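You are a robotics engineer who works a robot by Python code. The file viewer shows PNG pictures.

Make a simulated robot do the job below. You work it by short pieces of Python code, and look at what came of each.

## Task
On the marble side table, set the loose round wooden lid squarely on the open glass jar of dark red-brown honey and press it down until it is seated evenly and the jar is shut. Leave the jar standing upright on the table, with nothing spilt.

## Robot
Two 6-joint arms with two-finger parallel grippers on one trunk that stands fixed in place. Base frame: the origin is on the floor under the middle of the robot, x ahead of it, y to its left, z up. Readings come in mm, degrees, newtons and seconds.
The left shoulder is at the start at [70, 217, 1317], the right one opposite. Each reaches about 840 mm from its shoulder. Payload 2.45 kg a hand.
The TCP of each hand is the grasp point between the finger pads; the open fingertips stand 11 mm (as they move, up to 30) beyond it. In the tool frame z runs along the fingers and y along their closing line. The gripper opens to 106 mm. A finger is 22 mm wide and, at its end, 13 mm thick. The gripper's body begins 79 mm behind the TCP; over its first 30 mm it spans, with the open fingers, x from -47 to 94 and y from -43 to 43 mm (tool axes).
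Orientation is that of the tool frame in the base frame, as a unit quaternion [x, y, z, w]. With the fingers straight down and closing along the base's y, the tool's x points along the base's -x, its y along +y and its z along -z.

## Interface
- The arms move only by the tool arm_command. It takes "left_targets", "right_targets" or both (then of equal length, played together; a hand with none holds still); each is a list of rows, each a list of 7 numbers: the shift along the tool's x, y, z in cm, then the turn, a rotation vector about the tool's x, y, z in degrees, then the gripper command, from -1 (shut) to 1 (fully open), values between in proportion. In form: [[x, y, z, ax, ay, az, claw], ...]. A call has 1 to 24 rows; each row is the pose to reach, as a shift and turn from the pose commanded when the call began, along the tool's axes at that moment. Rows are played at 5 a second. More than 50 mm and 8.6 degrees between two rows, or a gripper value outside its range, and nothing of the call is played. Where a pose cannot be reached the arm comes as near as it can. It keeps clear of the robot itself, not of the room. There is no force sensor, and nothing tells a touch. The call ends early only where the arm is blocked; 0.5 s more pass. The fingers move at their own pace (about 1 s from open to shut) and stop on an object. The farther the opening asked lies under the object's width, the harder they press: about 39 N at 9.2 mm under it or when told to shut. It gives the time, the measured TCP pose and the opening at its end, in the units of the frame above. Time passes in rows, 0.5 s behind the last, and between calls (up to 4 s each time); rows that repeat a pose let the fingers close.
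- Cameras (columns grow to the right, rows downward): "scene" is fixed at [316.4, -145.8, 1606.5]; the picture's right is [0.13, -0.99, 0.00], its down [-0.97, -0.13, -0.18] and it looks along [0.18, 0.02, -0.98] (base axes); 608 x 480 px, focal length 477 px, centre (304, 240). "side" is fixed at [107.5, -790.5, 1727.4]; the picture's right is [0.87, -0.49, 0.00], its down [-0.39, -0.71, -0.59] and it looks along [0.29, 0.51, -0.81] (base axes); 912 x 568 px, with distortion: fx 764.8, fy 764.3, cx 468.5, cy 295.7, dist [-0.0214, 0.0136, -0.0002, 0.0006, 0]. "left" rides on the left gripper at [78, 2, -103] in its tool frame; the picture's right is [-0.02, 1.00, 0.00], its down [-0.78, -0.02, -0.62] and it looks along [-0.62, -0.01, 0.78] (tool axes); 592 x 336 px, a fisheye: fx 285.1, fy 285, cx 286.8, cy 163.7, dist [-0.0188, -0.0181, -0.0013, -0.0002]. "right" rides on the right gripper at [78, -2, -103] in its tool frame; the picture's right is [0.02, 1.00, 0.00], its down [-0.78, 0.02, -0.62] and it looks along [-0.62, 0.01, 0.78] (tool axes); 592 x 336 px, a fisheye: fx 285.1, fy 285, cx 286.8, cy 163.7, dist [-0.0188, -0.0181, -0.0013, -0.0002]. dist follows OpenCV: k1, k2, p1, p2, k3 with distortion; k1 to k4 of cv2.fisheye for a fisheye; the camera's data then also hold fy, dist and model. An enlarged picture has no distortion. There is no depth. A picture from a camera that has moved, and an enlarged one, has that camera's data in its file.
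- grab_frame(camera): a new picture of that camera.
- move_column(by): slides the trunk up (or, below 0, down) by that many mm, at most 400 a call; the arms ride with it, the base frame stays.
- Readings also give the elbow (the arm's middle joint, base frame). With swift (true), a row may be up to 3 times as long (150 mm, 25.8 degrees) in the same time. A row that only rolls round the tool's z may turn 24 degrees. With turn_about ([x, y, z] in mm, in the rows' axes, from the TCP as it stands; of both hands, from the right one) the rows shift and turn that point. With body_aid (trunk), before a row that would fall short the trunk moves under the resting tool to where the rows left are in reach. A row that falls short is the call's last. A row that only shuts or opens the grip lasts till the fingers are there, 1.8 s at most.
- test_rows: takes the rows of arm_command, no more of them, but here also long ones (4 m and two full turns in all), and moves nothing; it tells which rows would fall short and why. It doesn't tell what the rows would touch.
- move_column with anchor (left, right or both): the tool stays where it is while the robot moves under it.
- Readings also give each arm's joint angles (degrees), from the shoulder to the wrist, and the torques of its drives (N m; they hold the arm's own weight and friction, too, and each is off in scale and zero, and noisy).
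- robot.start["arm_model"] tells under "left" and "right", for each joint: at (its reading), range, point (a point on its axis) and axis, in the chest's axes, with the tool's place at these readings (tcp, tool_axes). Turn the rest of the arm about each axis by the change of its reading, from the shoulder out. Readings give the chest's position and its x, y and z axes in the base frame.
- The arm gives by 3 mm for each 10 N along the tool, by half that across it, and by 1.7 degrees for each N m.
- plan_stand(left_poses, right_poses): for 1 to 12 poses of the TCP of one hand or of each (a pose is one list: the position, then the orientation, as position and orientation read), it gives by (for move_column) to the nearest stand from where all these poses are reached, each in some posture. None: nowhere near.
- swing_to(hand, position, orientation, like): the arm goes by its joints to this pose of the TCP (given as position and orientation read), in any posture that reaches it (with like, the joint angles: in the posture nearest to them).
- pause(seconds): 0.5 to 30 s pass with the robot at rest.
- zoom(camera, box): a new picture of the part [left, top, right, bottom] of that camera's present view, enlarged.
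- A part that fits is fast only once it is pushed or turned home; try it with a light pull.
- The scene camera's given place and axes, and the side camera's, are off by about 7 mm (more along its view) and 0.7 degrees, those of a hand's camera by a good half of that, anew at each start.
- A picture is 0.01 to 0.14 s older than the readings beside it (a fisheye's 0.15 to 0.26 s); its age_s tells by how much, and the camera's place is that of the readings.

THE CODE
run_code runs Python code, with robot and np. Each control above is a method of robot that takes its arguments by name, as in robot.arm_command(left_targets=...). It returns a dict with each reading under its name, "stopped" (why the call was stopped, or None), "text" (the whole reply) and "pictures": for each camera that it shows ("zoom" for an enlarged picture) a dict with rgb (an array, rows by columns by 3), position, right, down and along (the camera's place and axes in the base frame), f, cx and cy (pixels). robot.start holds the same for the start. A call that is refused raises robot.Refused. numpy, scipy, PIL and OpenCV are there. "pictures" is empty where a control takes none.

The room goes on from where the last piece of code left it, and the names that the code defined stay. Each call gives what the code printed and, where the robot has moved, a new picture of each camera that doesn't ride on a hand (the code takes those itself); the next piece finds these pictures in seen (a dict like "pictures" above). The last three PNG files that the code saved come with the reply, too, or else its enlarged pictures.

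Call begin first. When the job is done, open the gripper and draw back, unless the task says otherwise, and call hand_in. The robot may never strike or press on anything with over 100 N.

Request:
begin()

```text
The code runs in /workdir/runs/start0.
clock: 0.0
left_position: [422.3, 216.2, 872.9]
left_orientation: [0.0, 1.0, 0.001, 0.0]
left_width: 106.0
left_joint angles: [1.1, 0.0, 0.0, 106.6, 0.0, -107.6, 0.0]
left_joint torques: [8.34, -0.17, 0.3, 8.54, -0.03, -0.11, 0.02]
left_elbow: [104.4, 217.5, 1020.3]
right_position: [278.4, -335.8, 872.2]
right_orientation: [0.0, 1.0, 0.001, 0.0]
right_width: 105.8
right_joint angles: [-39.0, 69.1, 0.0, 127.2, 50.4, -70.4, 36.8]
right_joint torques: [4.27, 7.64, -0.21, 5.18, -0.13, -0.06, -0.16]
right_elbow: [24.9, -494.6, 1214.7]
trunk travel left (down, up): [-790.0, 150.0]
chest position: [2.2, -1.3, 1317.2]
chest axes: [[1.0, 0.0, -0.0016], [0.0, 1.0, 0.0009], [0.0016, -0.0009, 1.0]]
at 0 s; pictures: scene, side
```

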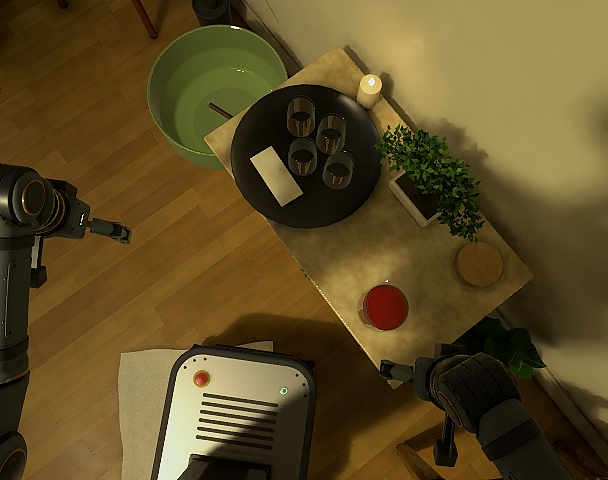

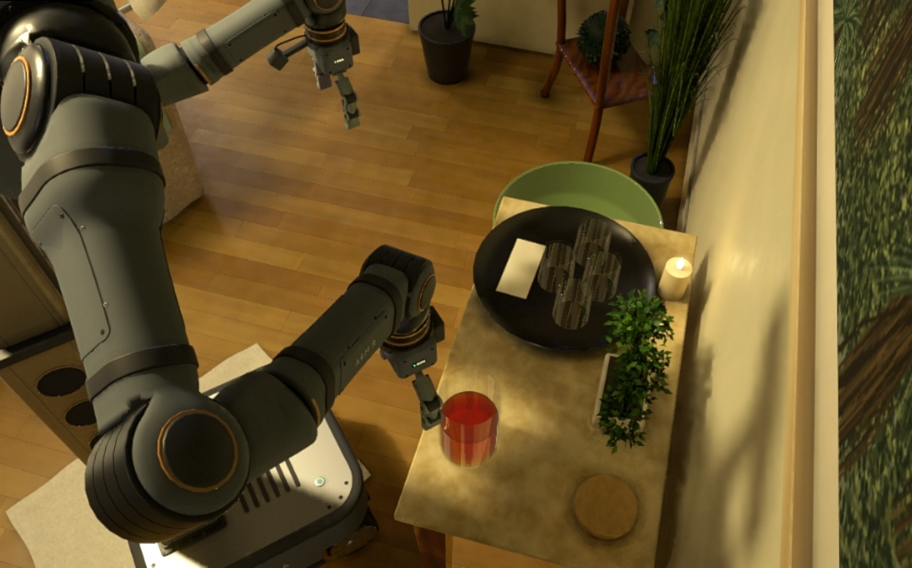

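```python
from PIL import Image
import cv2
print(robot.start.keys())
for k,v in robot.start['pictures'].items(): print(k,{a:b for a,b in v.items() if a!='rgb'})
print(robot.start['arm_model'])
Z={}
Z['sj']=robot.zoom(camera='scene',box=[340,260,440,350])['pictures']['zoom']
Z['dj']=robot.zoom(camera='side',box=[400,350,540,490])['pictures']['zoom']
Z['dl']=robot.zoom(camera='side',box=[550,455,670,560])['pictures']['zoom']
Z['sl']=robot.zoom(camera='scene',box=[440,220,540,310])['pictures']['zoom']
for k in Z: print(k,Z[k]['rgb'].shape,{a:b for a,b in Z[k].items() if a!='rgb'})
for k in ['sj','dj','dl']: Image.fromarray(Z[k]['rgb']).save(k+'.png')
```

```text
dict_keys(['stopped', 'text', 'clock', 'left_position', 'left_orientation', 'left_width', 'left_joint angles', 'left_joint torques', 'left_elbow', 'right_position', 'right_orientation', 'right_width', 'right_joint angles', 'right_joint torques', 'right_elbow', 'trunk travel left (down, up)', 'chest position', 'chest axes', 'pictures', 'arm_model'])
scene {'position': array([ 316.4, -145.8, 1606.5]), 'right': array([ 0.1348, -0.9909,  0.    ]), 'down': array([-0.9748, -0.1326, -0.1792]), 'along': array([ 0.1775,  0.0242, -0.9838]), 'f': 476.9, 'cx': 304.0, 'cy': 240.0, 'age_s': 0.1}
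right {'position': array([ 203.5, -337.3,  976.5]), 'right': array([-2.220e-02,  9.998e-01, -6.000e-04]), 'down': array([0.7839, 0.0178, 0.6206]), 'along': array([ 0.6205,  0.0134, -0.7841]), 'f': 285.1, 'cx': 286.8, 'cy': 163.7, 'fy': 285.0, 'dist': array([-0.0188, -0.0181, -0.0013, -0.0002]), 'model': 'fisheye', 'age_s': 0.217}
left {'position': array([345.8, 218.4, 975.3]), 'right': array([2.130e-02, 9.998e-01, 6.000e-04]), 'down': array([ 0.7829, -0.017 ,  0.622 ]), 'along': array([ 0.6219, -0.0128, -0.7831]), 'f': 285.1, 'cx': 286.8, 'cy': 163.7, 'fy': 285.0, 'dist': array([-0.0188, -0.0181, -0.0013, -0.0002]), 'model': 'fisheye', 'age_s': 0.204}
side {'position': array([ 107.5, -790.5, 1727.4]), 'right': array([ 0.8733, -0.4873,  0.    ]), 'down': array([-0.3944, -0.7069, -0.5872]), 'along': array([ 0.2861,  0.5128, -0.8095]), 'f': 764.8, 'cx': 468.5, 'cy': 295.7, 'fy': 764.3, 'dist': array([-0.0214,  0.0136, -0.0002,  0.0006,  0.    ]), 'model': 'radial', 'age_s': 0.085}
{'left': {'at': [1.07, 0.0, 0.0, 106.61, 0.0, -107.64, 0.0], 'range': [[-66.0, 170.0], [-23.0, 147.0], [0.0, 0.0], [2.0, 144.0], [-164.0, 164.0], [-115.0, 55.0], [-172.0, 172.0]], 'point': [[67.8, 148.9, 0.4], [67.8, 217.9, 0.3], [69.6, 217.8, -88.9], [103.4, 217.6, -296.6], [210.7, 217.6, -293.3], [419.5, 217.7, -226.4], [419.6, 217.7, -281.4]], 'axis': [[0.0, -1.0, 0.0009], [0.9998, 0.0, 0.0203], [0.0, 0.0, 0.0], [0.0, -1.0, 0.0009], [-0.9523, -0.0003, -0.3052], [0.0, -1.0, 0.0009], [-0.0023, 0.0009, 1.0]], 'slides': [False, False, False, False, False, False, False], 'tcp': [420.0, 217.5, -443.4], 'tool_axes': [[-1.0, 0.0, -0.0023], [0.0, 1.0, -0.0009], [0.0023, -0.0009, -1.0]]}, 'right': {'at': [-39.05, 69.13, 0.0, 127.15, 50.38, -70.41, 36.78], 'range': [[-66.0, 170.0], [-23.0, 147.0], [0.0, 0.0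], [2.0, 144.0], [-164.0, 164.0], [-115.0, 55.0], [-172.0, 172.0]], 'point': [[67.8, -146.4, 0.7], [67.8, -215.5, 0.8], [47.8, -298.9, -23.9], [24.2, -493.6, -100.0], [110.7, -457.5, -152.3], [276.2, -333.8, -225.5], [276.3, -333.8, -280.5]], 'axis': [[0.0, -1.0, 0.0009], [-0.7777, 0.0006, 0.6287], [0.0, 0.0, 0.0], [0.5874, -0.3556, 0.727], [0.7551, 0.564, -0.3342], [0.5988, -0.8009, 0.0015], [0.0018, -0.0005, -1.0]], 'slides': [False, False, False, False, False, False, False], 'tcp': [276.6, -333.9, -442.5], 'tool_axes': [[-1.0, -0.0002, -0.0018], [-0.0002, 1.0, -0.0005], [0.0018, -0.0005, -1.0]]}}
sj (480, 608, 3) {'position': array([ 316.4, -145.8, 1606.5]), 'right': array([ 0.1348, -0.9909,  0.    ]), 'down': array([-0.9748, -0.1326, -0.1792]), 'along': array([ 0.1775,  0.0242, -0.9838]), 'f': 2543.6, 'cx': -154.7, 'cy': -106.7, 'age_s': 0.1}
dj (572, 912, 3) {'position': array([ 107.5, -790.5, 1727.4]), 'right': array([ 0.8733, -0.4873,  0.    ]), 'down': array([-0.3944, -0.7069, -0.5872]), 'along': array([ 0.2861,  0.5128, -0.8095]), 'f': 3113.9, 'cx': 450.1, 'cy': -221.5, 'age_s': 0.085}
dl (572, 912, 3) {'position': array([ 107.5, -790.5, 1727.4]), 'right': array([ 0.8733, -0.4873,  0.    ]), 'down': array([-0.3944, -0.7069, -0.5872]), 'along': array([ 0.2861,  0.5128, -0.8095]), 'f': 4130.6, 'cx': -310.2, 'cy': -861.8, 'age_s': 0.085}
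sl (480, 608, 3) {'position': array([ 316.4, -145.8, 1606.5]), 'right': array([ 0.1348, -0.9909,  0.    ]), 'down': array([-0.9748, -0.1326, -0.1792]), 'along': array([ 0.1775,  0.0242, -0.9838]), 'f': 2543.6, 'cx': -688.0, 'cy': 106.7, 'age_s': 0.1}
at 0 s; pictures: sj.png, dj.png, dl.png
```

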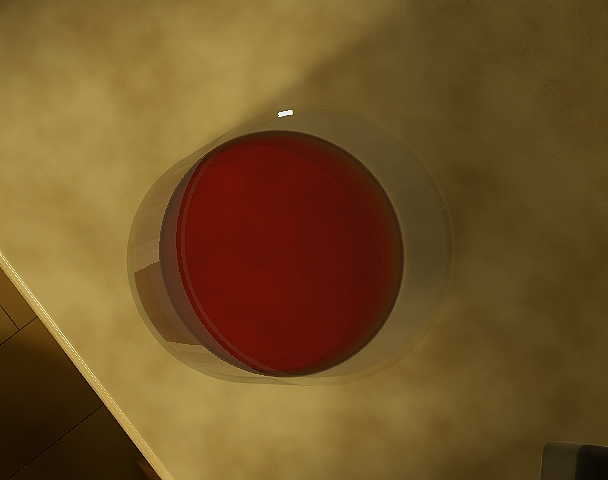

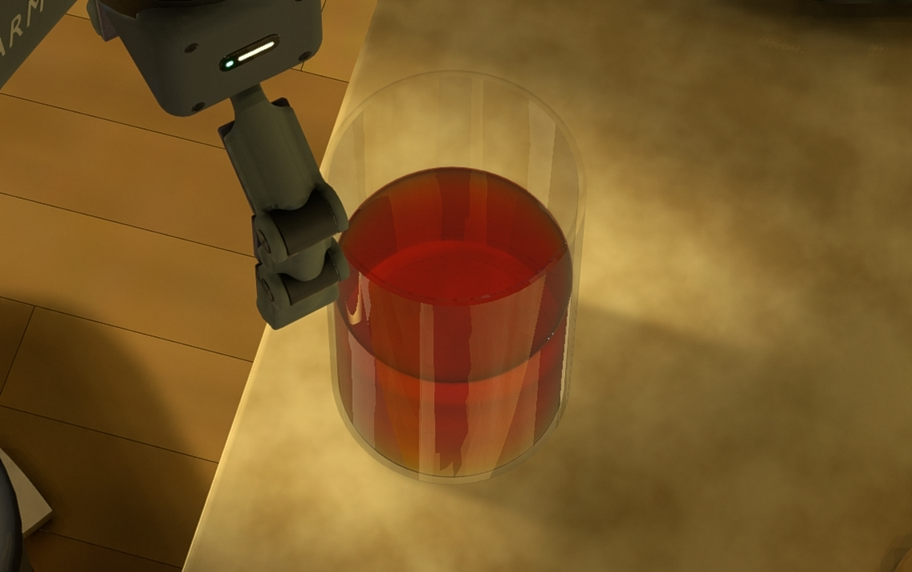

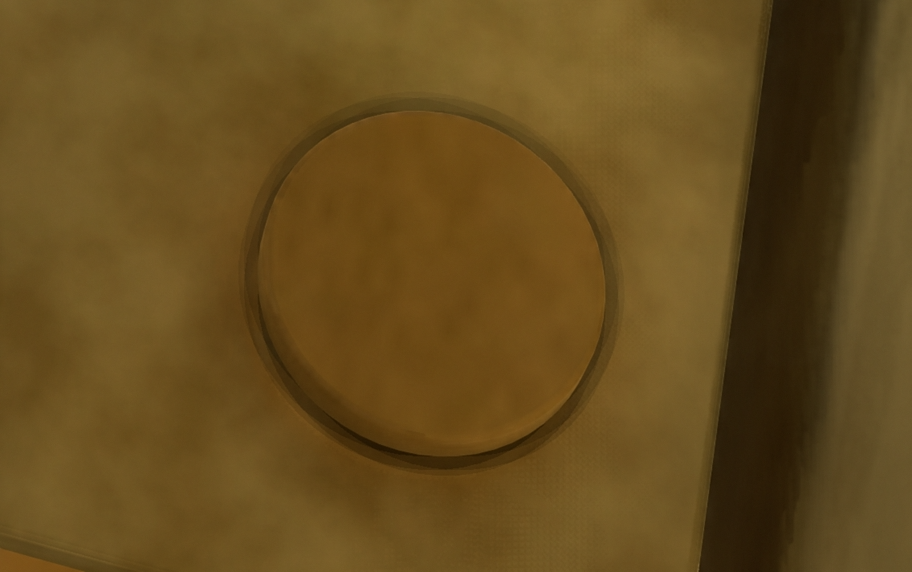

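```python
from scipy.spatial.transform import Rotation as Rot
from scipy.optimize import least_squares
def ray(c,u,v):
    m=c.get('model'); f=c['f']; fy=c.get('fy',f)
    K=np.array([[f,0,c['cx']],[0,fy,c['cy']],[0,0,1.]])
    p=np.array([[[u,v]]],float)
    if m=='fisheye': x,y=cv2.fisheye.undistortPoints(p,K,np.array(c['dist'],float)).ravel()
    elif m=='radial': x,y=cv2.undistortPoints(p,K,np.array(c['dist'],float)).ravel()
    else: x,y=(u-c['cx'])/f,(v-c['cy'])/fy
    d=x*np.array(c['right'])+y*np.array(c['down'])+np.array(c['along'])
    return np.array(c['position'],float),d/np.linalg.norm(d)
def proj(c,P):
    P=np.atleast_2d(P)-np.array(c['position'])
    X=np.stack([P@c['right'],P@c['down'],P@c['along']],1)
    m=c.get('model'); f=c['f']; fy=c.get('fy',f)
    K=np.array([[f,0,c['cx']],[0,fy,c['cy']],[0,0,1.]])
    if m=='fisheye': return cv2.fisheye.projectPoints(X[:,None,:].copy(),np.zeros(3),np.zeros(3),K,np.array(c['dist'],float))[0][:,0]
    if m=='radial': return cv2.projectPoints(X.copy(),np.zeros(3),np.zeros(3),K,np.array(c['dist'],float))[0][:,0]
    return np.stack([f*X[:,0]/X[:,2]+c['cx'],fy*X[:,1]/X[:,2]+c['cy']],1)
def tri(*obs):
    A=np.zeros((3,3));b=np.zeros(3);R=[ray(*o) for o in obs]
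    for o,d in R:
        M=np.eye(3)-np.outer(d,d);A+=M;b+=M@o
    p=np.linalg.solve(A,b)
    return p.round(1),[round(float(np.linalg.norm(np.cross(p-o,d))),1) for o,d in R]
def onz(c,u,v,z):
    o,d=ray(c,u,v);return o+d*(z-o[2])/d[2]
S=robot.start['pictures']['scene'];D=robot.start['pictures']['side']
print('corner near',tri((S,395,390),(D,395,517)))
print('corner far left',tri((S,204,138),(D,505,197)))
print('corner far right',tri((S,340,45),(D,697,235)))
print('candle',tri((S,371,82),(D,681,264)))
print('honey',tri((Z['sj'],290,254),(Z['dj'],453,275)))
print('rim',tri((Z['sj'],315,246),(Z['dj'],452,187)))
print('bottom',tri((Z['sj'],246,262),(Z['dj'],452,380)))
print('lid',tri((S,480.5,263.5),(Z['dl'],432,275)))
Image.fromarray(Z['sl']['rgb']).save('sl.png')
Image.fromarray(robot.start['pictures']['right']['rgb']).save('r.png')
```

```text
corner near (array([ 212. , -358.9,  536.7]), [2.0, 2.0])
corner far left (array([718.7, 146.9, 543.4]), [0.0, 0.0])
corner far right (array([ 993. , -141.9,  558. ]), [1.3, 1.3])
candle (array([ 868.4, -221.5,  628.4]), [2.1, 2.1])
honey (array([ 377.5, -307.4,  636.1]), [0.7, 0.7])
rim (array([ 377.8, -305. ,  702.6]), [1.2, 1.2])
bottom (array([ 377.9, -305.9,  538.3]), [0.8, 0.8])
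lid (array([ 506.8, -513.5,  562.8]), [1.8, 1.8])
at 0 s; pictures: sl.png, r.png
```

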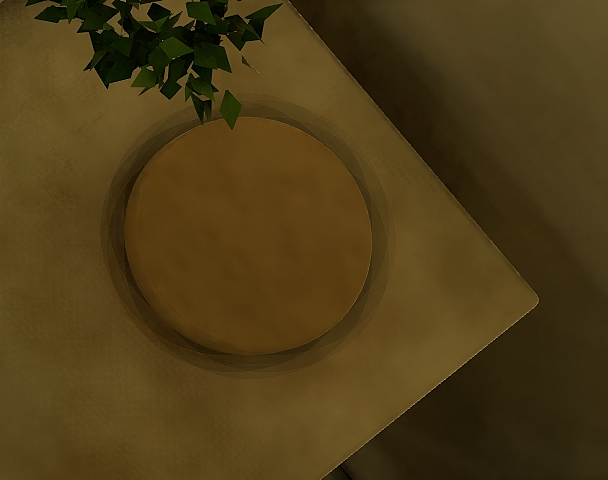

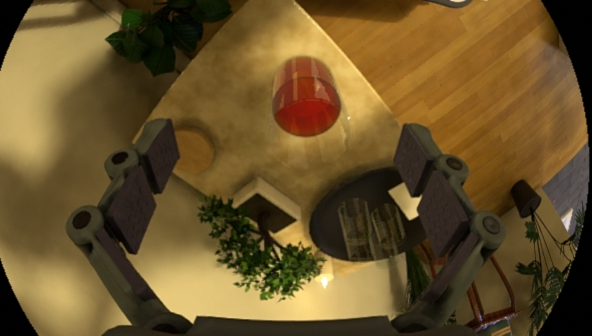

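```python
R0=np.diag([-1.,1,-1])
def Ry(yaw,tilt=0):
    # tilt>0: fingers lean toward the viewing direction of the hand (about tool y)
    return Rot.from_euler('z',yaw,degrees=True).as_matrix()@Rot.from_euler('y',-tilt,degrees=True).as_matrix()@R0
def q(R): return Rot.from_matrix(R).as_quat().tolist()
for yaw in [-90,-45,0,45]:
    poses=[[507,-513,555]+q(Ry(yaw)),[507,-513,780]+q(Ry(yaw)),[378,-306,705]+q(Ry(yaw)),[378,-306,800]+q(Ry(yaw))]
    print(yaw,robot.plan_stand(right_poses=poses)['text'])
z=robot.zoom(camera='side',box=[540,260,800,568])['pictures']['zoom'];Image.fromarray(z['rgb']).save('a.png')
z=robot.zoom(camera='scene',box=[370,110,608,340])['pictures']['zoom'];Image.fromarray(z['rgb']).save('b.png')
z=robot.zoom(camera='right',box=[130,90,250,210])['pictures']['zoom'];Image.fromarray(z['rgb']).save('c.png')
```

```text
-90 by: -400.0
-45 by: -400.0
0 by: -400.0
45 by: -400.0
at 0 s; pictures: scene, side, a.png, b.png, c.png
```

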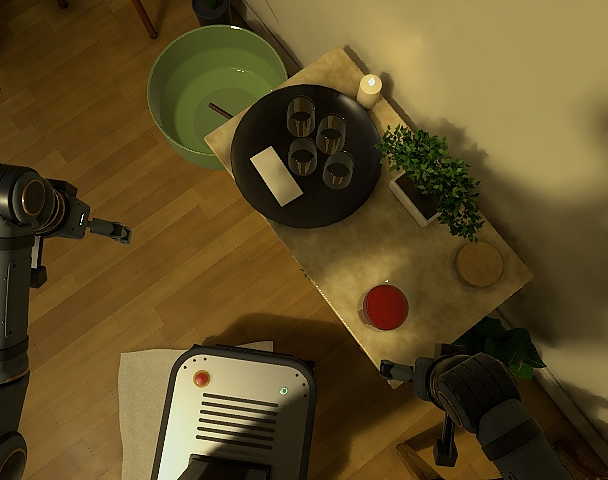

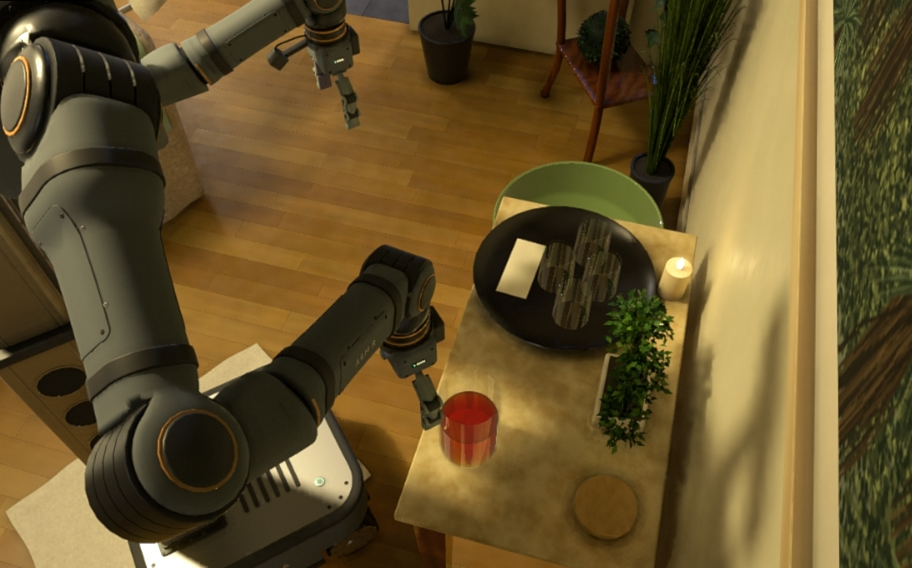

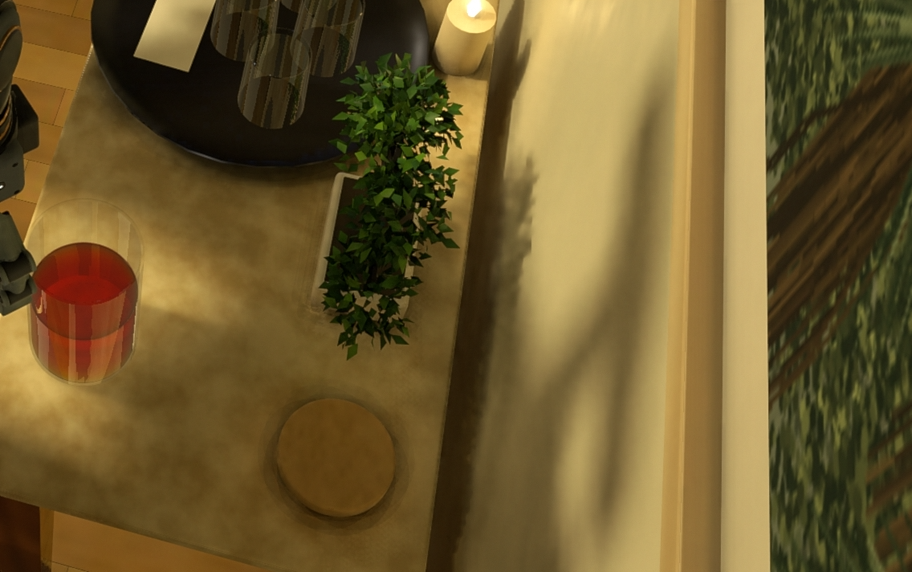

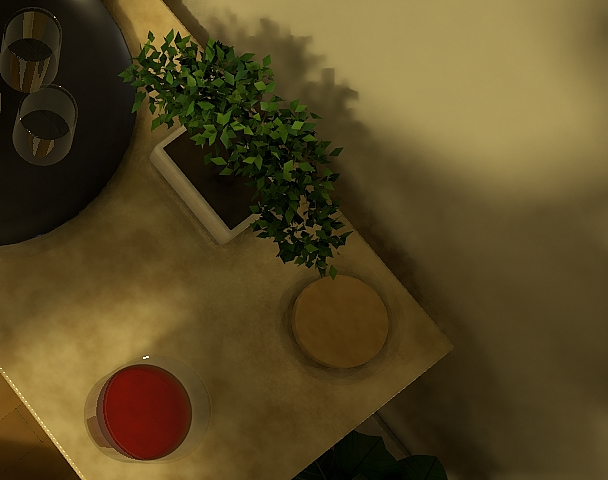

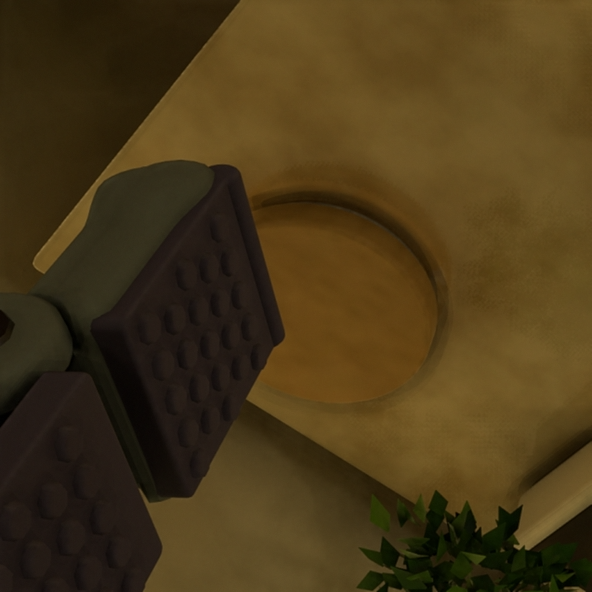

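```python
zb=robot.zoom(camera='scene',box=[370,300,608,480])['pictures']['zoom'];Image.fromarray(zb['rgb']).save('a.png')
Image.fromarray(robot.start['pictures']['left']['rgb']).resize((1184,672)).save('b.png')
Image.fromarray(robot.start['pictures']['right']['rgb']).resize((1184,672)).save('c.png')
RC=robot.start['pictures']['right']
print('leaf',tri((S,473,240),(D,614,449),(RC,200,209)))
print('leaf2',tri((S,481,223),(D,643,444)))
print('table corner', tri((S,534,277),(RC,137,143)))
print('lid', tri((S,480.5,263.5),(Z['dl'],432,275),(RC,193,152)))
for p in [(668,440),(656,560),(697,235)]: print(onz(D,*p,540))
for p in [(534,277),(395,390),(340,45),(204,138)]: print(onz(S,*p,540))
```

```text
leaf (array([ 534.7, -467.3,  669.8]), [10.1, 6.0, 7.6])
leaf2 (array([ 579.8, -480.6,  646.8]), [5.9, 5.9])
table corner (array([ 494. , -633.5,  550.9]), [3.1, 3.1])
lid (array([ 508.6, -511.5,  559. ]), [3.9, 2.0, 4.4])
[ 674.59014317 -465.77189906  540.        ]
[ 534.01628823 -617.39519201  540.        ]
[1008.36641525 -131.69435776  540.        ]
[ 494.78966964 -641.77421444  540.        ]
[ 210.39922971 -357.61668645  540.        ]
[1003.08916819 -141.561854    540.        ]
[719.91717338 147.86554334 540.        ]
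at 0 s; pictures: a.png, b.png, c.png
```

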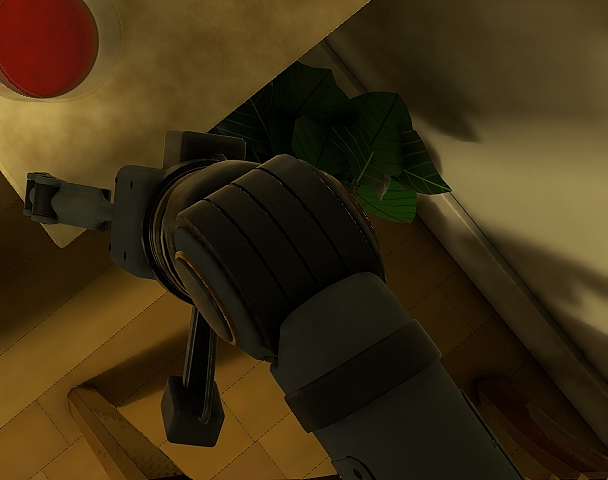

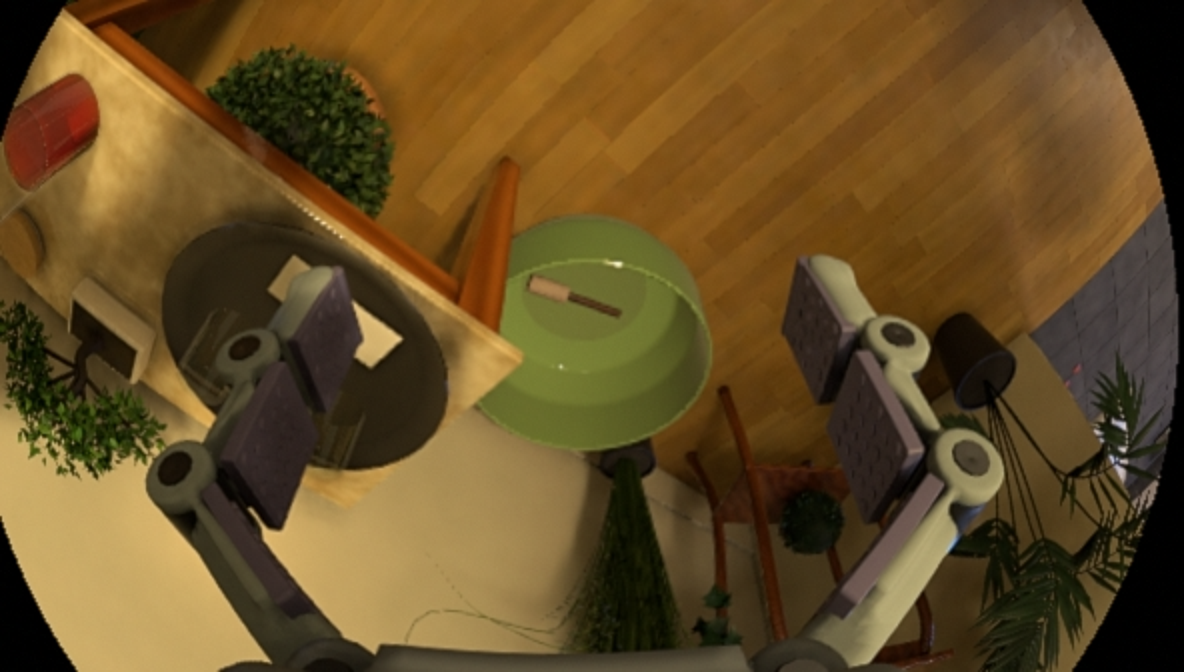

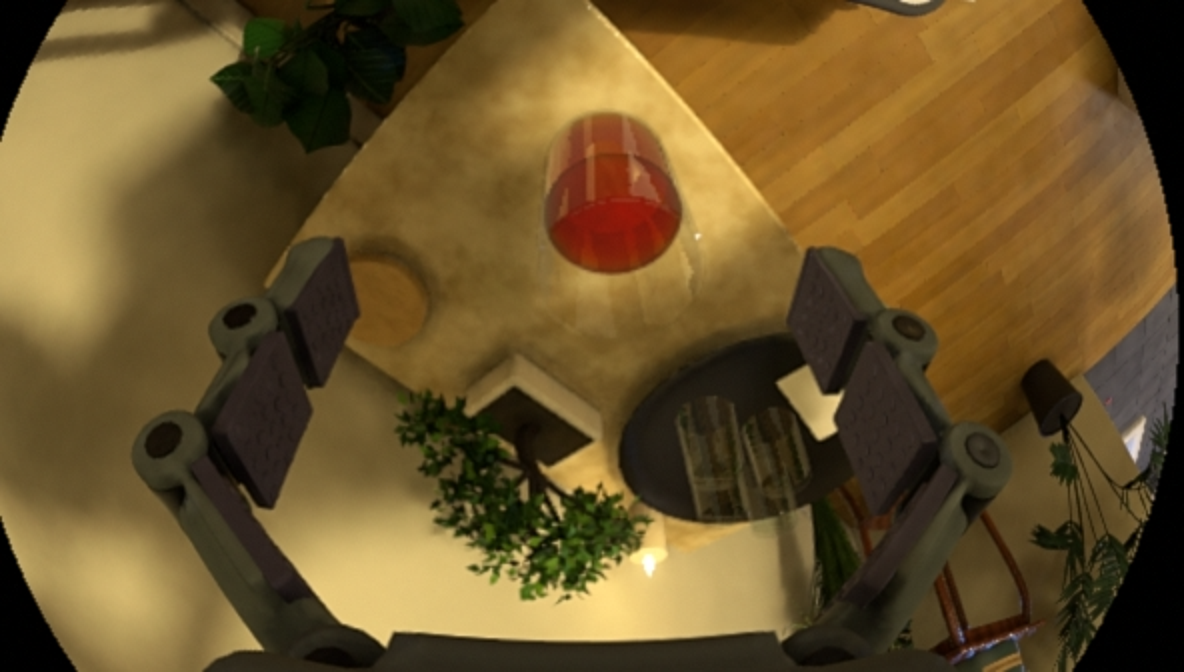

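```python
CMD={}
last=robot.start
def meas(h,r=None):
    r=r or last
    return np.array(r[h+'_position'],float),Rot.from_quat(r[h+'_orientation']).as_matrix()
def sync(h): CMD[h]=meas(h)
CLAW={'left':1.,'right':1.}
for h in ['left','right']: sync(h)
def mkrows(h,wps,step=30,astep=7):
    p0,Ra=CMD[h];rows=[];pp,Rp=p0,Ra
    for (p,R,c) in wps:
        p=np.array(p,float)
        rv=Rot.from_matrix(Rp.T@R).as_rotvec()
        n=max(1,int(np.ceil(np.linalg.norm(p-pp)/step-1e-6)),int(np.ceil(np.degrees(np.linalg.norm(rv))/astep-1e-6)))
        for i in range(1,n+1):
            pi=pp+(p-pp)*i/n;Ri=Rp@Rot.from_rotvec(rv*i/n).as_matrix()
            rows.append(list(Ra.T@(pi-p0)/10)+list(Rot.from_matrix(Ra.T@Ri).as_rotvec(degrees=True))+[c])
        pp,Rp=p,R
    return [[float(x) for x in r] for r in rows]
def rep(h):
    p,R=meas(h);e=Rot.from_matrix(R@CMD[h][1].T).as_rotvec(degrees=True)
    print(h,'pos',p,'err',(p-CMD[h][0]).round(1),'rot err',e.round(2),'w',last[h+'_width'],'stop',last['stopped'])
    print('   q',last[h+'_joint angles'],'tau',last[h+'_joint torques'],'elbow',last[h+'_elbow'],'chest',last['chest position'][2])
def go(h,p=None,R=None,c=None,step=30,astep=7,test=False,hold=0,quiet=False):
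    global last
    p=CMD[h][0] if p is None else np.array(p,float);R=CMD[h][1] if R is None else R;c=CLAW[h] if c is None else c
    rows=mkrows(h,[(p,R,c)],step,astep);rows+=[rows[-1]]*hold
    if test: print(robot.test_rows(**{h+'_targets':rows})['text']);return
    assert len(rows)<=24,len(rows)
    last=robot.arm_command(**{h+'_targets':rows});CMD[h]=(p,R);CLAW[h]=c
    if last['stopped'] : print(last['text'])
    if not quiet: rep(h)
    return last
def grab(cam,name=None,scale=2):
    c=robot.grab_frame(camera=cam)['pictures'][cam]
    if name: Image.fromarray(c['rgb']).resize((c['rgb'].shape[1]*scale,c['rgb'].shape[0]*scale),Image.BICUBIC).save(name)
    return c
def zoom(cam,box,name=None):
    c=robot.zoom(camera=cam,box=[int(x) for x in box])['pictures']['zoom']
    if name: Image.fromarray(c['rgb']).save(name)
    return c
go('right',[300,-350,930],Ry(-105,10),test=True)
go('right',[300,-350,930],Ry(-105,10))
print(last['text'])
C1=grab('right','a.png')
```

```text
every row is in reach
right pos [ 301.  -350.5  932.1] err [ 1.  -0.5  2.1] rot err [-0.22  0.1  -0.02] w 105.8 stop None
   q [-26.9, 64.7, 0.0, 131.8, 47.8, -93.3, 142.3] tau [4.89, 8.55, -0.23, 5.43, -0.21, -0.15, -0.12] elbow [40.5, -486.8, 1190.4] chest 1317.2
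clock: 4.8
left_position: [422.0, 216.3, 873.2]
left_orientation: [0.0, 1.0, 0.001, 0.0]
left_width: 106.0
left_joint angles: [1.1, 0.0, 0.0, 106.7, -0.1, -107.8, 0.0]
left_joint torques: [8.32, -0.14, 0.09, 8.46, -0.04, -0.13, 0.03]
left_elbow: [104.8, 217.7, 1022.3]
right_position: [301.0, -350.5, 932.1]
right_orientation: [0.79, 0.606, -0.071, 0.054]
right_width: 105.8
right_joint angles: [-26.9, 64.7, 0.0, 131.8, 47.8, -93.3, 142.3]
right_joint torques: [4.89, 8.55, -0.23, 5.43, -0.21, -0.15, -0.12]
right_elbow: [40.5, -486.8, 1190.4]
right joints allow a turn about the tool's z of: [30.0, -310.0]
trunk travel left (down, up): [-790.0, 150.0]
chest position: [2.3, -1.3, 1317.2]
chest axes: [[1.0, 0.0, -0.0018], [0.0, 1.0, 0.0009], [0.0018, -0.0009, 1.0]]
at 5 s; pictures: scene, side, a.png
```

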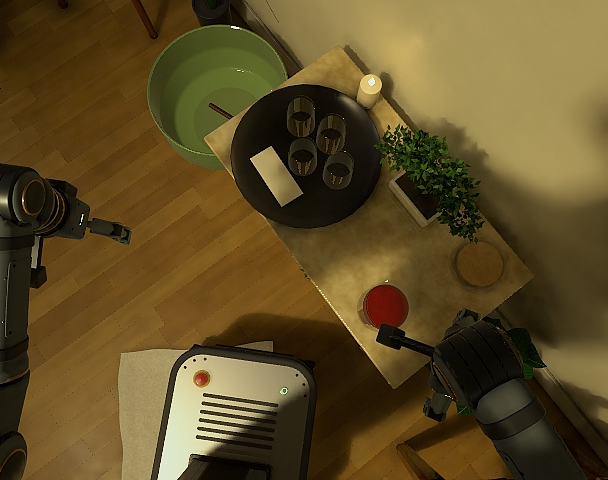

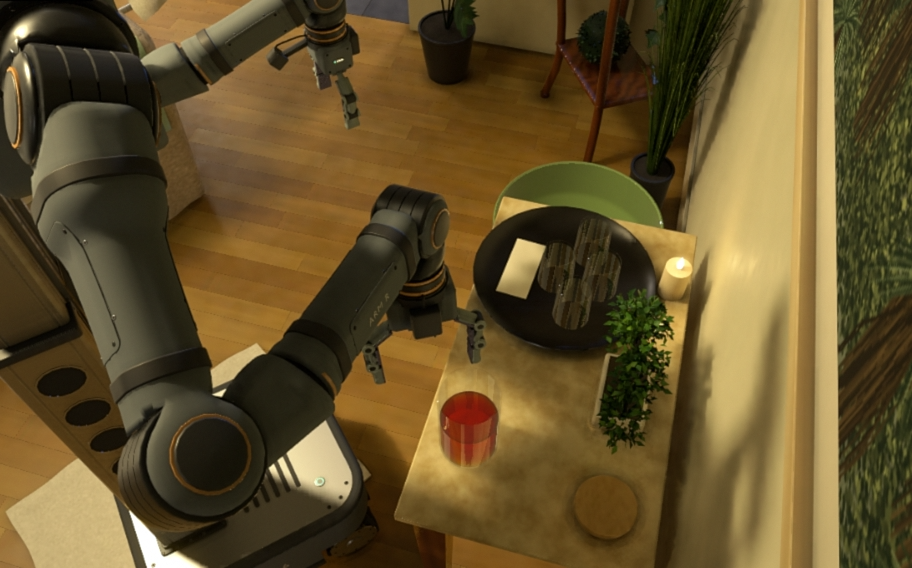

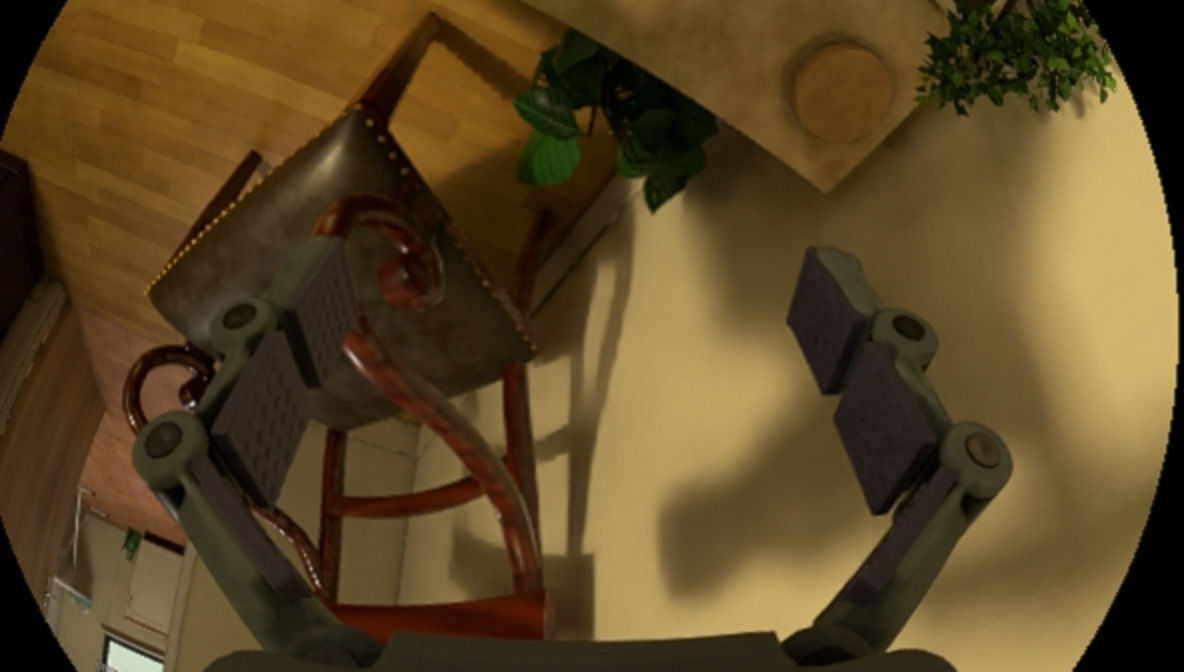

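```python
for p in [(635,180),(540,310)]: 
    w=onz(C1,p[0]/2,p[1]/2,80);print('wall skirting top',w,(w[0]-w[1]-1020)/2**.5)
for z_ in [650,750]: print('armrest',onz(C1,172,170,z_),onz(C1,180,103,z_))
print('lid',tri((RC,193,152),(C1,422,47),(S,480.5,263.5),(Z['dl'],432,275)))
print('corner',tri((RC,132,143),(C1,413,96),(S,534,277)))
print('leaf',tri((RC,200,209),(C1,460,44)))
go('right',[400,-400,880],Ry(0))
last=robot.move_column(by=-200,anchor='right');print(last['text'])
```

```text
wall skirting top [ 287.26812146 -893.16340698   80.        ] 113.44222167805373
wall skirting top [    1.46846226 -1211.0581279     80.        ] 136.13685746566347
armrest [ -22.78573451 -626.92540823  650.        ] [  84.68085376 -473.30577843  650.        ]
armrest [  70.96547785 -526.91853928  750.        ] [ 149.37919013 -414.82895269  750.        ]
lid (array([ 512.3, -510.6,  555.6]), [2.0, 8.0, 7.7, 1.8])
corner (array([ 500.6, -640.4,  542.3]), [7.2, 11.0, 6.1])
leaf (array([ 550.7, -465.7,  656. ]), [12.6, 12.6])
right pos [ 399.  -399.9  881.4] err [-1.   0.1  1.4] rot err [0.   0.   0.11] w 105.8 stop None
   q [-6.7, 45.7, 0.0, 102.9, 45.5, -92.2, 9.2] tau [7.68, 9.97, -0.2, 6.1, -0.04, 0.01, -0.16] elbow [76.6, -430.9, 1111.5] chest 1316.5
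clock: 13.0
left_position: [423.3, 216.0, 738.0]
left_orientation: [0.0, 1.0, 0.001, 0.0]
left_width: 106.0
left_joint angles: [0.5, 0.0, 0.0, 104.5, 0.0, -105.1, 0.0]
left_joint torques: [8.3, -0.08, 0.23, 8.37, -0.01, -0.13, 0.0]
left_elbow: [101.0, 215.9, 898.3]
right_position: [399.6, -400.2, 882.5]
right_orientation: [0.0, 1.0, 0.0, 0.001]
right_width: 105.8
right_joint angles: [-6.1, 71.2, 0.0, 114.2, 70.3, -91.7, 23.0]
right_joint torques: [8.38, 11.94, -0.28, 3.49, -0.12, -0.03, -0.14]
right_elbow: [88.1, -500.2, 1098.5]
right hand out of reach, approached as far as the arm can: row 1
trunk travel left (down, up): [-671.0, 269.0]
chest position: [2.5, -2.4, 1199.2]
chest axes: [[1.0, 0.0, -0.0021], [0.0, 1.0, 0.0011], [0.0021, -0.0011, 1.0]]
at 13 s; pictures: scene, side
```

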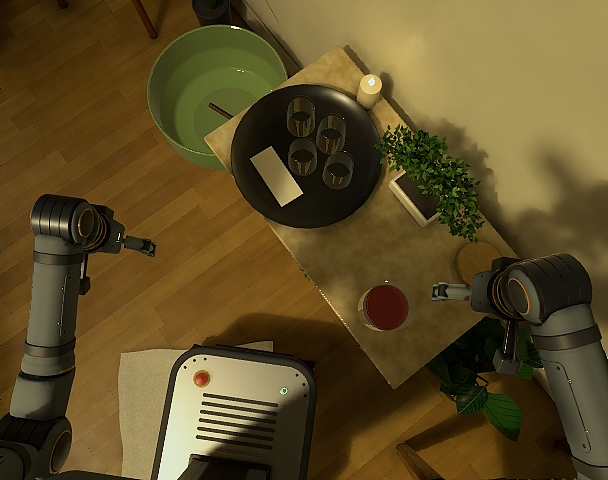

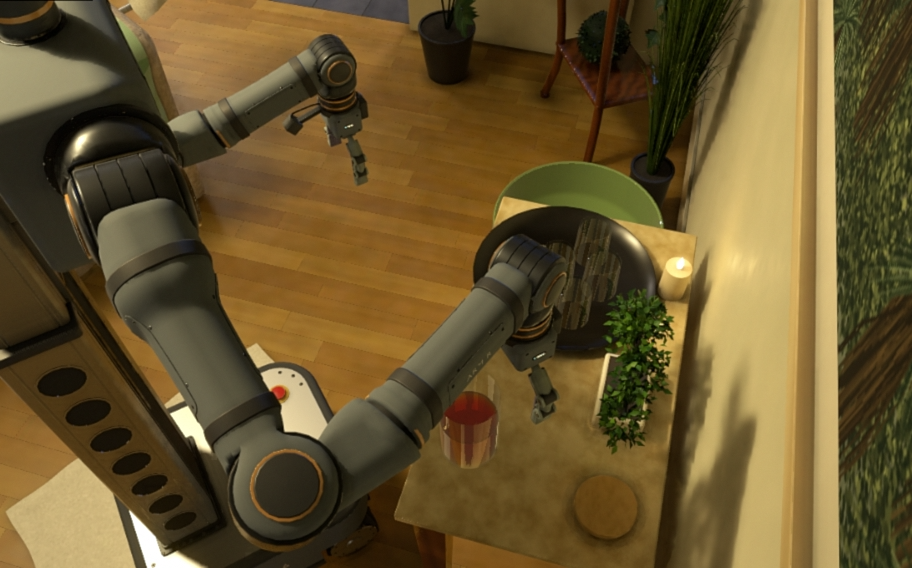

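```python
AM=robot.start['arm_model']
def fk(h,qq):
    m=AM[h];T=np.eye(4);pts=[];axs=[]
    for i in range(7):
        a=np.array(m['axis'][i],float);p=np.array(m['point'][i],float)
        pts.append(T[:3,:3]@p+T[:3,3]);axs.append(T[:3,:3]@a)
        if np.linalg.norm(a)<.5: continue
        R=Rot.from_rotvec(a/np.linalg.norm(a)*np.radians(qq[i]-m['at'][i])).as_matrix()
        M=np.eye(4);M[:3,:3]=R;M[:3,3]=p-R@p;T=T@M
    return T[:3,:3]@np.array(m['tcp'])+T[:3,3],T[:3,:3]@np.array(m['tool_axes']).T,np.array(pts),np.array(axs)
def ik(h,p,R,cz,q0):
    idx=[0,1,3,4,5,6];rg=np.array(AM[h]['range'])[idx]
    def f(x):
        qq=np.zeros(7);qq[idx]=x;P,Rr,_,_=fk(h,qq)
        return np.r_[P+[2,-2,cz]-p,200*Rot.from_matrix(Rr@R.T).as_rotvec()]
    s=least_squares(f,np.clip(np.array(q0)[idx],rg[:,0]+1,rg[:,1]-1),bounds=(rg[:,0],rg[:,1]))
    qq=np.zeros(7);qq[idx]=s.x
    return qq.round(0),round(float(np.linalg.norm(s.fun)),1),(fk(h,qq)[2][3]+[2,-2,cz]).round(0)
q0=last['right_joint angles']
print(fk('right',q0)[0]+last['chest position'])
for cz in [1100,1050,1000,950,917]:
    print(cz)
    for p,R in [([510,-512,555],Ry(45)),([510,-512,555],Ry(45,15)),([510,-512,555],Ry(30,20)),([378,-306,710],Ry(45)),([378,-306,710],Ry(45,15)),([378,-306,800],Ry(45,15))]:
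        print('  ',p,ik('right',np.array(p),R,cz,q0))
C2=grab('right','a.png')
```

```text
[ 399.16421823 -400.04686155  886.41326801]
1100
   [510, -512, 555] (array([ 47.,  28.,   0.,  11.,  21., -63., -77.]), 0.5, array([ 281., -359.,  943.]))
   [510, -512, 555] (array([ 37.,  33.,   0.,  20.,  45., -64., -86.]), 0.0, array([ 244., -381.,  921.]))
   [510, -512, 555] (array([ 24.,  35.,   0.,  37.,  54., -61., -68.]), 0.0, array([ 198., -390.,  892.]))
   [378, -306, 710] (array([  -6.,   32.,    0.,  119.,   34., -109.,  -29.]), 0.0, array([  72., -377.,  848.]))
   [378, -306, 710] (array([-21.,  61.,   0., 123.,  59., -72., -17.]), 0.0, array([  45., -478.,  955.]))
   [378, -306, 800] (array([-18.,  90.,   0., 129.,  80., -64.,  -5.]), 13.4, array([  98., -515., 1092.]))
1050
   [510, -512, 555] (array([ 32.,  32.,   0.,  43.,  27., -80., -68.]), 0.0, array([ 227., -376.,  852.]))
   [510, -512, 555] (array([ 25.,  38.,   0.,  45.,  49., -74., -75.]), 0.0, array([ 198., -400.,  851.]))
   [510, -512, 555] (array([ 17.,  40.,   0.,  54.,  56., -68., -58.]), 0.0, array([ 166., -410.,  843.]))
   [378, -306, 710] (array([  -3.,   39.,    0.,  124.,   43., -114.,  -23.]), 0.0, array([  89., -404.,  818.]))
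   [378, -306, 710] (array([-26.,  90.,   0., 127.,  75., -56.,  -5.]), 4.2, array([  96., -515., 1038.]))
   [378, -306, 800] (array([ -8.,  90.,   0., 130.,  87., -73.,  -5.]), 19.8, array([  99., -515., 1047.]))
1000
   [510, -512, 555] (array([ 28.,  36.,   0.,  55.,  31., -89., -64.]), 0.0, array([ 211., -391.,  802.]))
   [510, -512, 555] (array([ 22.,  42.,   0.,  57.,  53., -81., -68.]), 0.0, array([ 179., -418.,  807.]))
   [510, -512, 555] (array([ 14.,  46.,   0.,  64.,  60., -72., -51.]), 0.0, array([ 148., -430.,  806.]))
   [378, -306, 710] (array([   2.,   48.,    0.,  128.,   55., -115.,  -15.]), 3.1, array([ 105., -438.,  802.]))
   [378, -306, 710] (array([-16.,  90.,   0., 129.,  82., -66.,  -5.]), 15.1, array([  98., -515.,  993.]))
   [378, -306, 800] (array([  2.,  90.,   0., 131.,  93., -81.,  -5.]), 21.1, array([  99., -515., 1002.]))
950
   [510, -512, 555] (array([ 28.,  39.,   0.,  63.,  34., -96., -62.]), 0.0, array([ 205., -404.,  761.]))
   [510, -512, 555] (array([ 20.,  47.,   0.,  65.,  56., -86., -63.]), 0.0, array([ 169., -434.,  770.]))
   [510, -512, 555] (array([ 12.,  51.,   0.,  72.,  64., -76., -46.]), 0.0, array([ 138., -449.,  775.]))
   [378, -306, 710] (array([   7.,   57.,    0.,  130.,   68., -115.,   -8.]), 6.4, array([ 120., -466.,  793.]))
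   [378, -306, 710] (array([ -6.,  90.,   0., 130.,  88., -75.,  -5.]), 20.5, array([  99., -515.,  948.]))
   [378, -306, 800] (array([ 12.,  90.,   0., 130., 100., -88.,  -4.]), 17.5, array([  99., -515.,  957.]))
917
   [510, -512, 555] (array([  29.,   41.,    0.,   67.,   36., -101.,  -60.]), 0.0, array([ 204., -412.,  735.]))
   [510, -512, 555] (array([ 21.,  50.,   0.,  69.,  59., -89., -60.]), 0.0, array([ 165., -444.,  748.]))
   [510, -512, 555] (array([ 12.,  55.,   0.,  76.,  67., -79., -43.]), 0.0, array([ 134., -461.,  756.]))
   [378, -306, 710] (array([  12.,   62.,    0.,  131.,   76., -115.,   -5.]), 9.0, array([ 127., -480.,  786.]))
   [378, -306, 710] (array([  1.,  90.,   0., 131.,  92., -80.,  -5.]), 21.2, array([  99., -515.,  919.]))
   [378, -306, 800] (array([ 19.,  90.,   0., 129., 103., -92.,  -4.]), 12.5, array([  98., -515.,  927.]))
at 13 s; pictures: a.png
```

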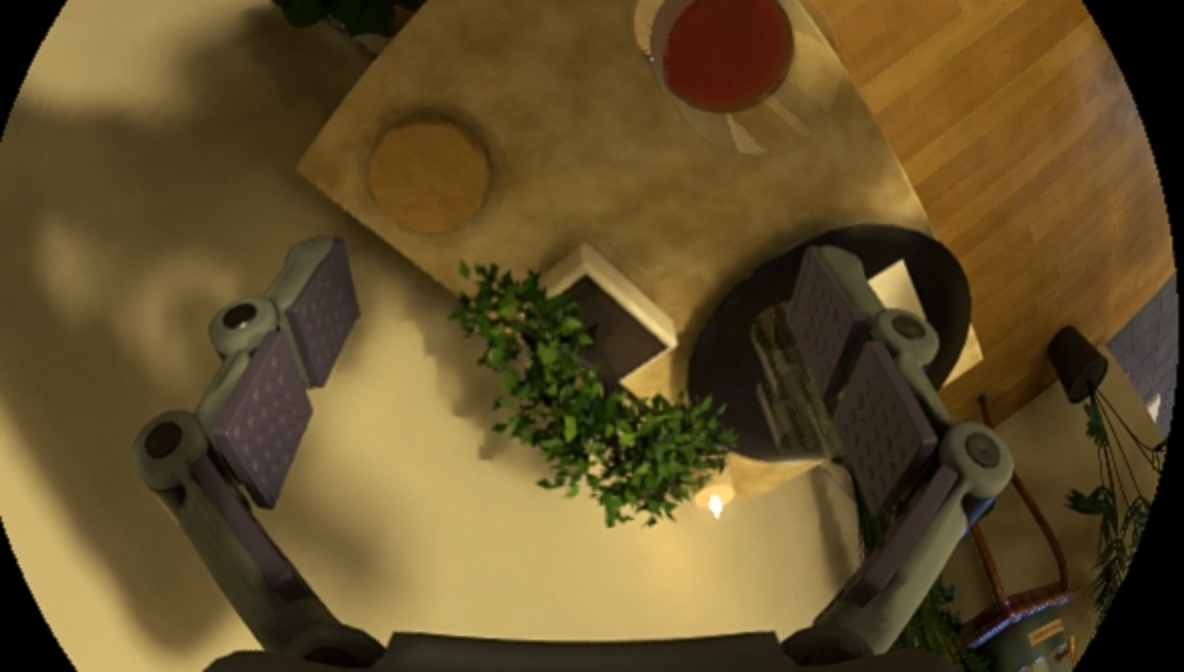

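```python
sync('left');
JAR=np.array([378,-306,703.])
def enh(rgb,lo=1,hi=99.7):
    g=rgb.astype(float);a,b=np.percentile(g,lo),np.percentile(g,hi)
    return (np.clip((g-a)/(b-a),0,1)**0.8*255).astype(np.uint8)
def circ(c,r,n=90):
    t=np.linspace(0,2*np.pi,n,endpoint=False);return np.array(c)+r*np.stack([np.cos(t),np.sin(t),0*t],1)
def zoomon(cam,pts,name=None,pad=8):
    c=grab(cam);uv=proj(c,pts);H,W=c['rgb'].shape[:2]
    l,t=uv.min(0)-pad;r,b=uv.max(0)+pad
    z=zoom(cam,[max(0,l),max(0,t),min(W,r),min(H,b)])
    z['tcp']={h:meas(h) for h in ['left','right']};z['cam']=cam
    if name: Image.fromarray(enh(z['rgb'])).resize((int(z['rgb'].shape[1]*1.5),int(z['rgb'].shape[0]*1.5)),Image.BICUBIC).save(name)
    return z
go('right',[370,-314,790],Ry(45),test=True)
go('right',[370,-314,790],Ry(45))
robot.pause(seconds=0.6)
J1=zoomon('right',circ(JAR,50),'a.png')
grab('right','b.png')
print({a:b for a,b in J1.items() if a!='rgb'},J1['rgb'].shape)
```

```text
every row is in reach
right pos [ 368.5 -311.7  792.8] err [-1.5  2.3  2.8] rot err [0.21 0.09 0.03] w 105.8 stop None
   q [-9.9, 36.0, 0.0, 119.5, 36.8, -103.8, -27.6] tau [6.75, 6.16, -0.27, 7.16, -0.23, -0.11, -0.19] elbow [57.4, -392.2, 958.2] chest 1198.4
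{'position': array([ 315.3, -369.8,  896.6]), 'right': array([-0.7193,  0.6946,  0.0047]), 'down': array([0.5442, 0.5594, 0.6252]), 'along': array([ 0.4316,  0.4523, -0.7804]), 'f': 999.8, 'cx': 305.6, 'cy': 591.8, 'age_s': 0.211, 'tcp': {'left': (array([423.2, 216.3, 738. ]), array([[-1.      ,  0.      ,  0.      ],
       [ 0.      ,  0.999998,  0.002   ],
       [ 0.      ,  0.002   , -0.999998]])), 'right': (array([ 368.5, -311.7,  792.8]), array([[-0.70675953, -0.7074522 , -0.00153128],
       [-0.7074522 ,  0.70675153,  0.00369427],
       [-0.00153128,  0.00369427, -0.999992  ]]))}, 'cam': 'right'} (592, 592, 3)
at 15 s; pictures: scene, side, a.png, b.png
```

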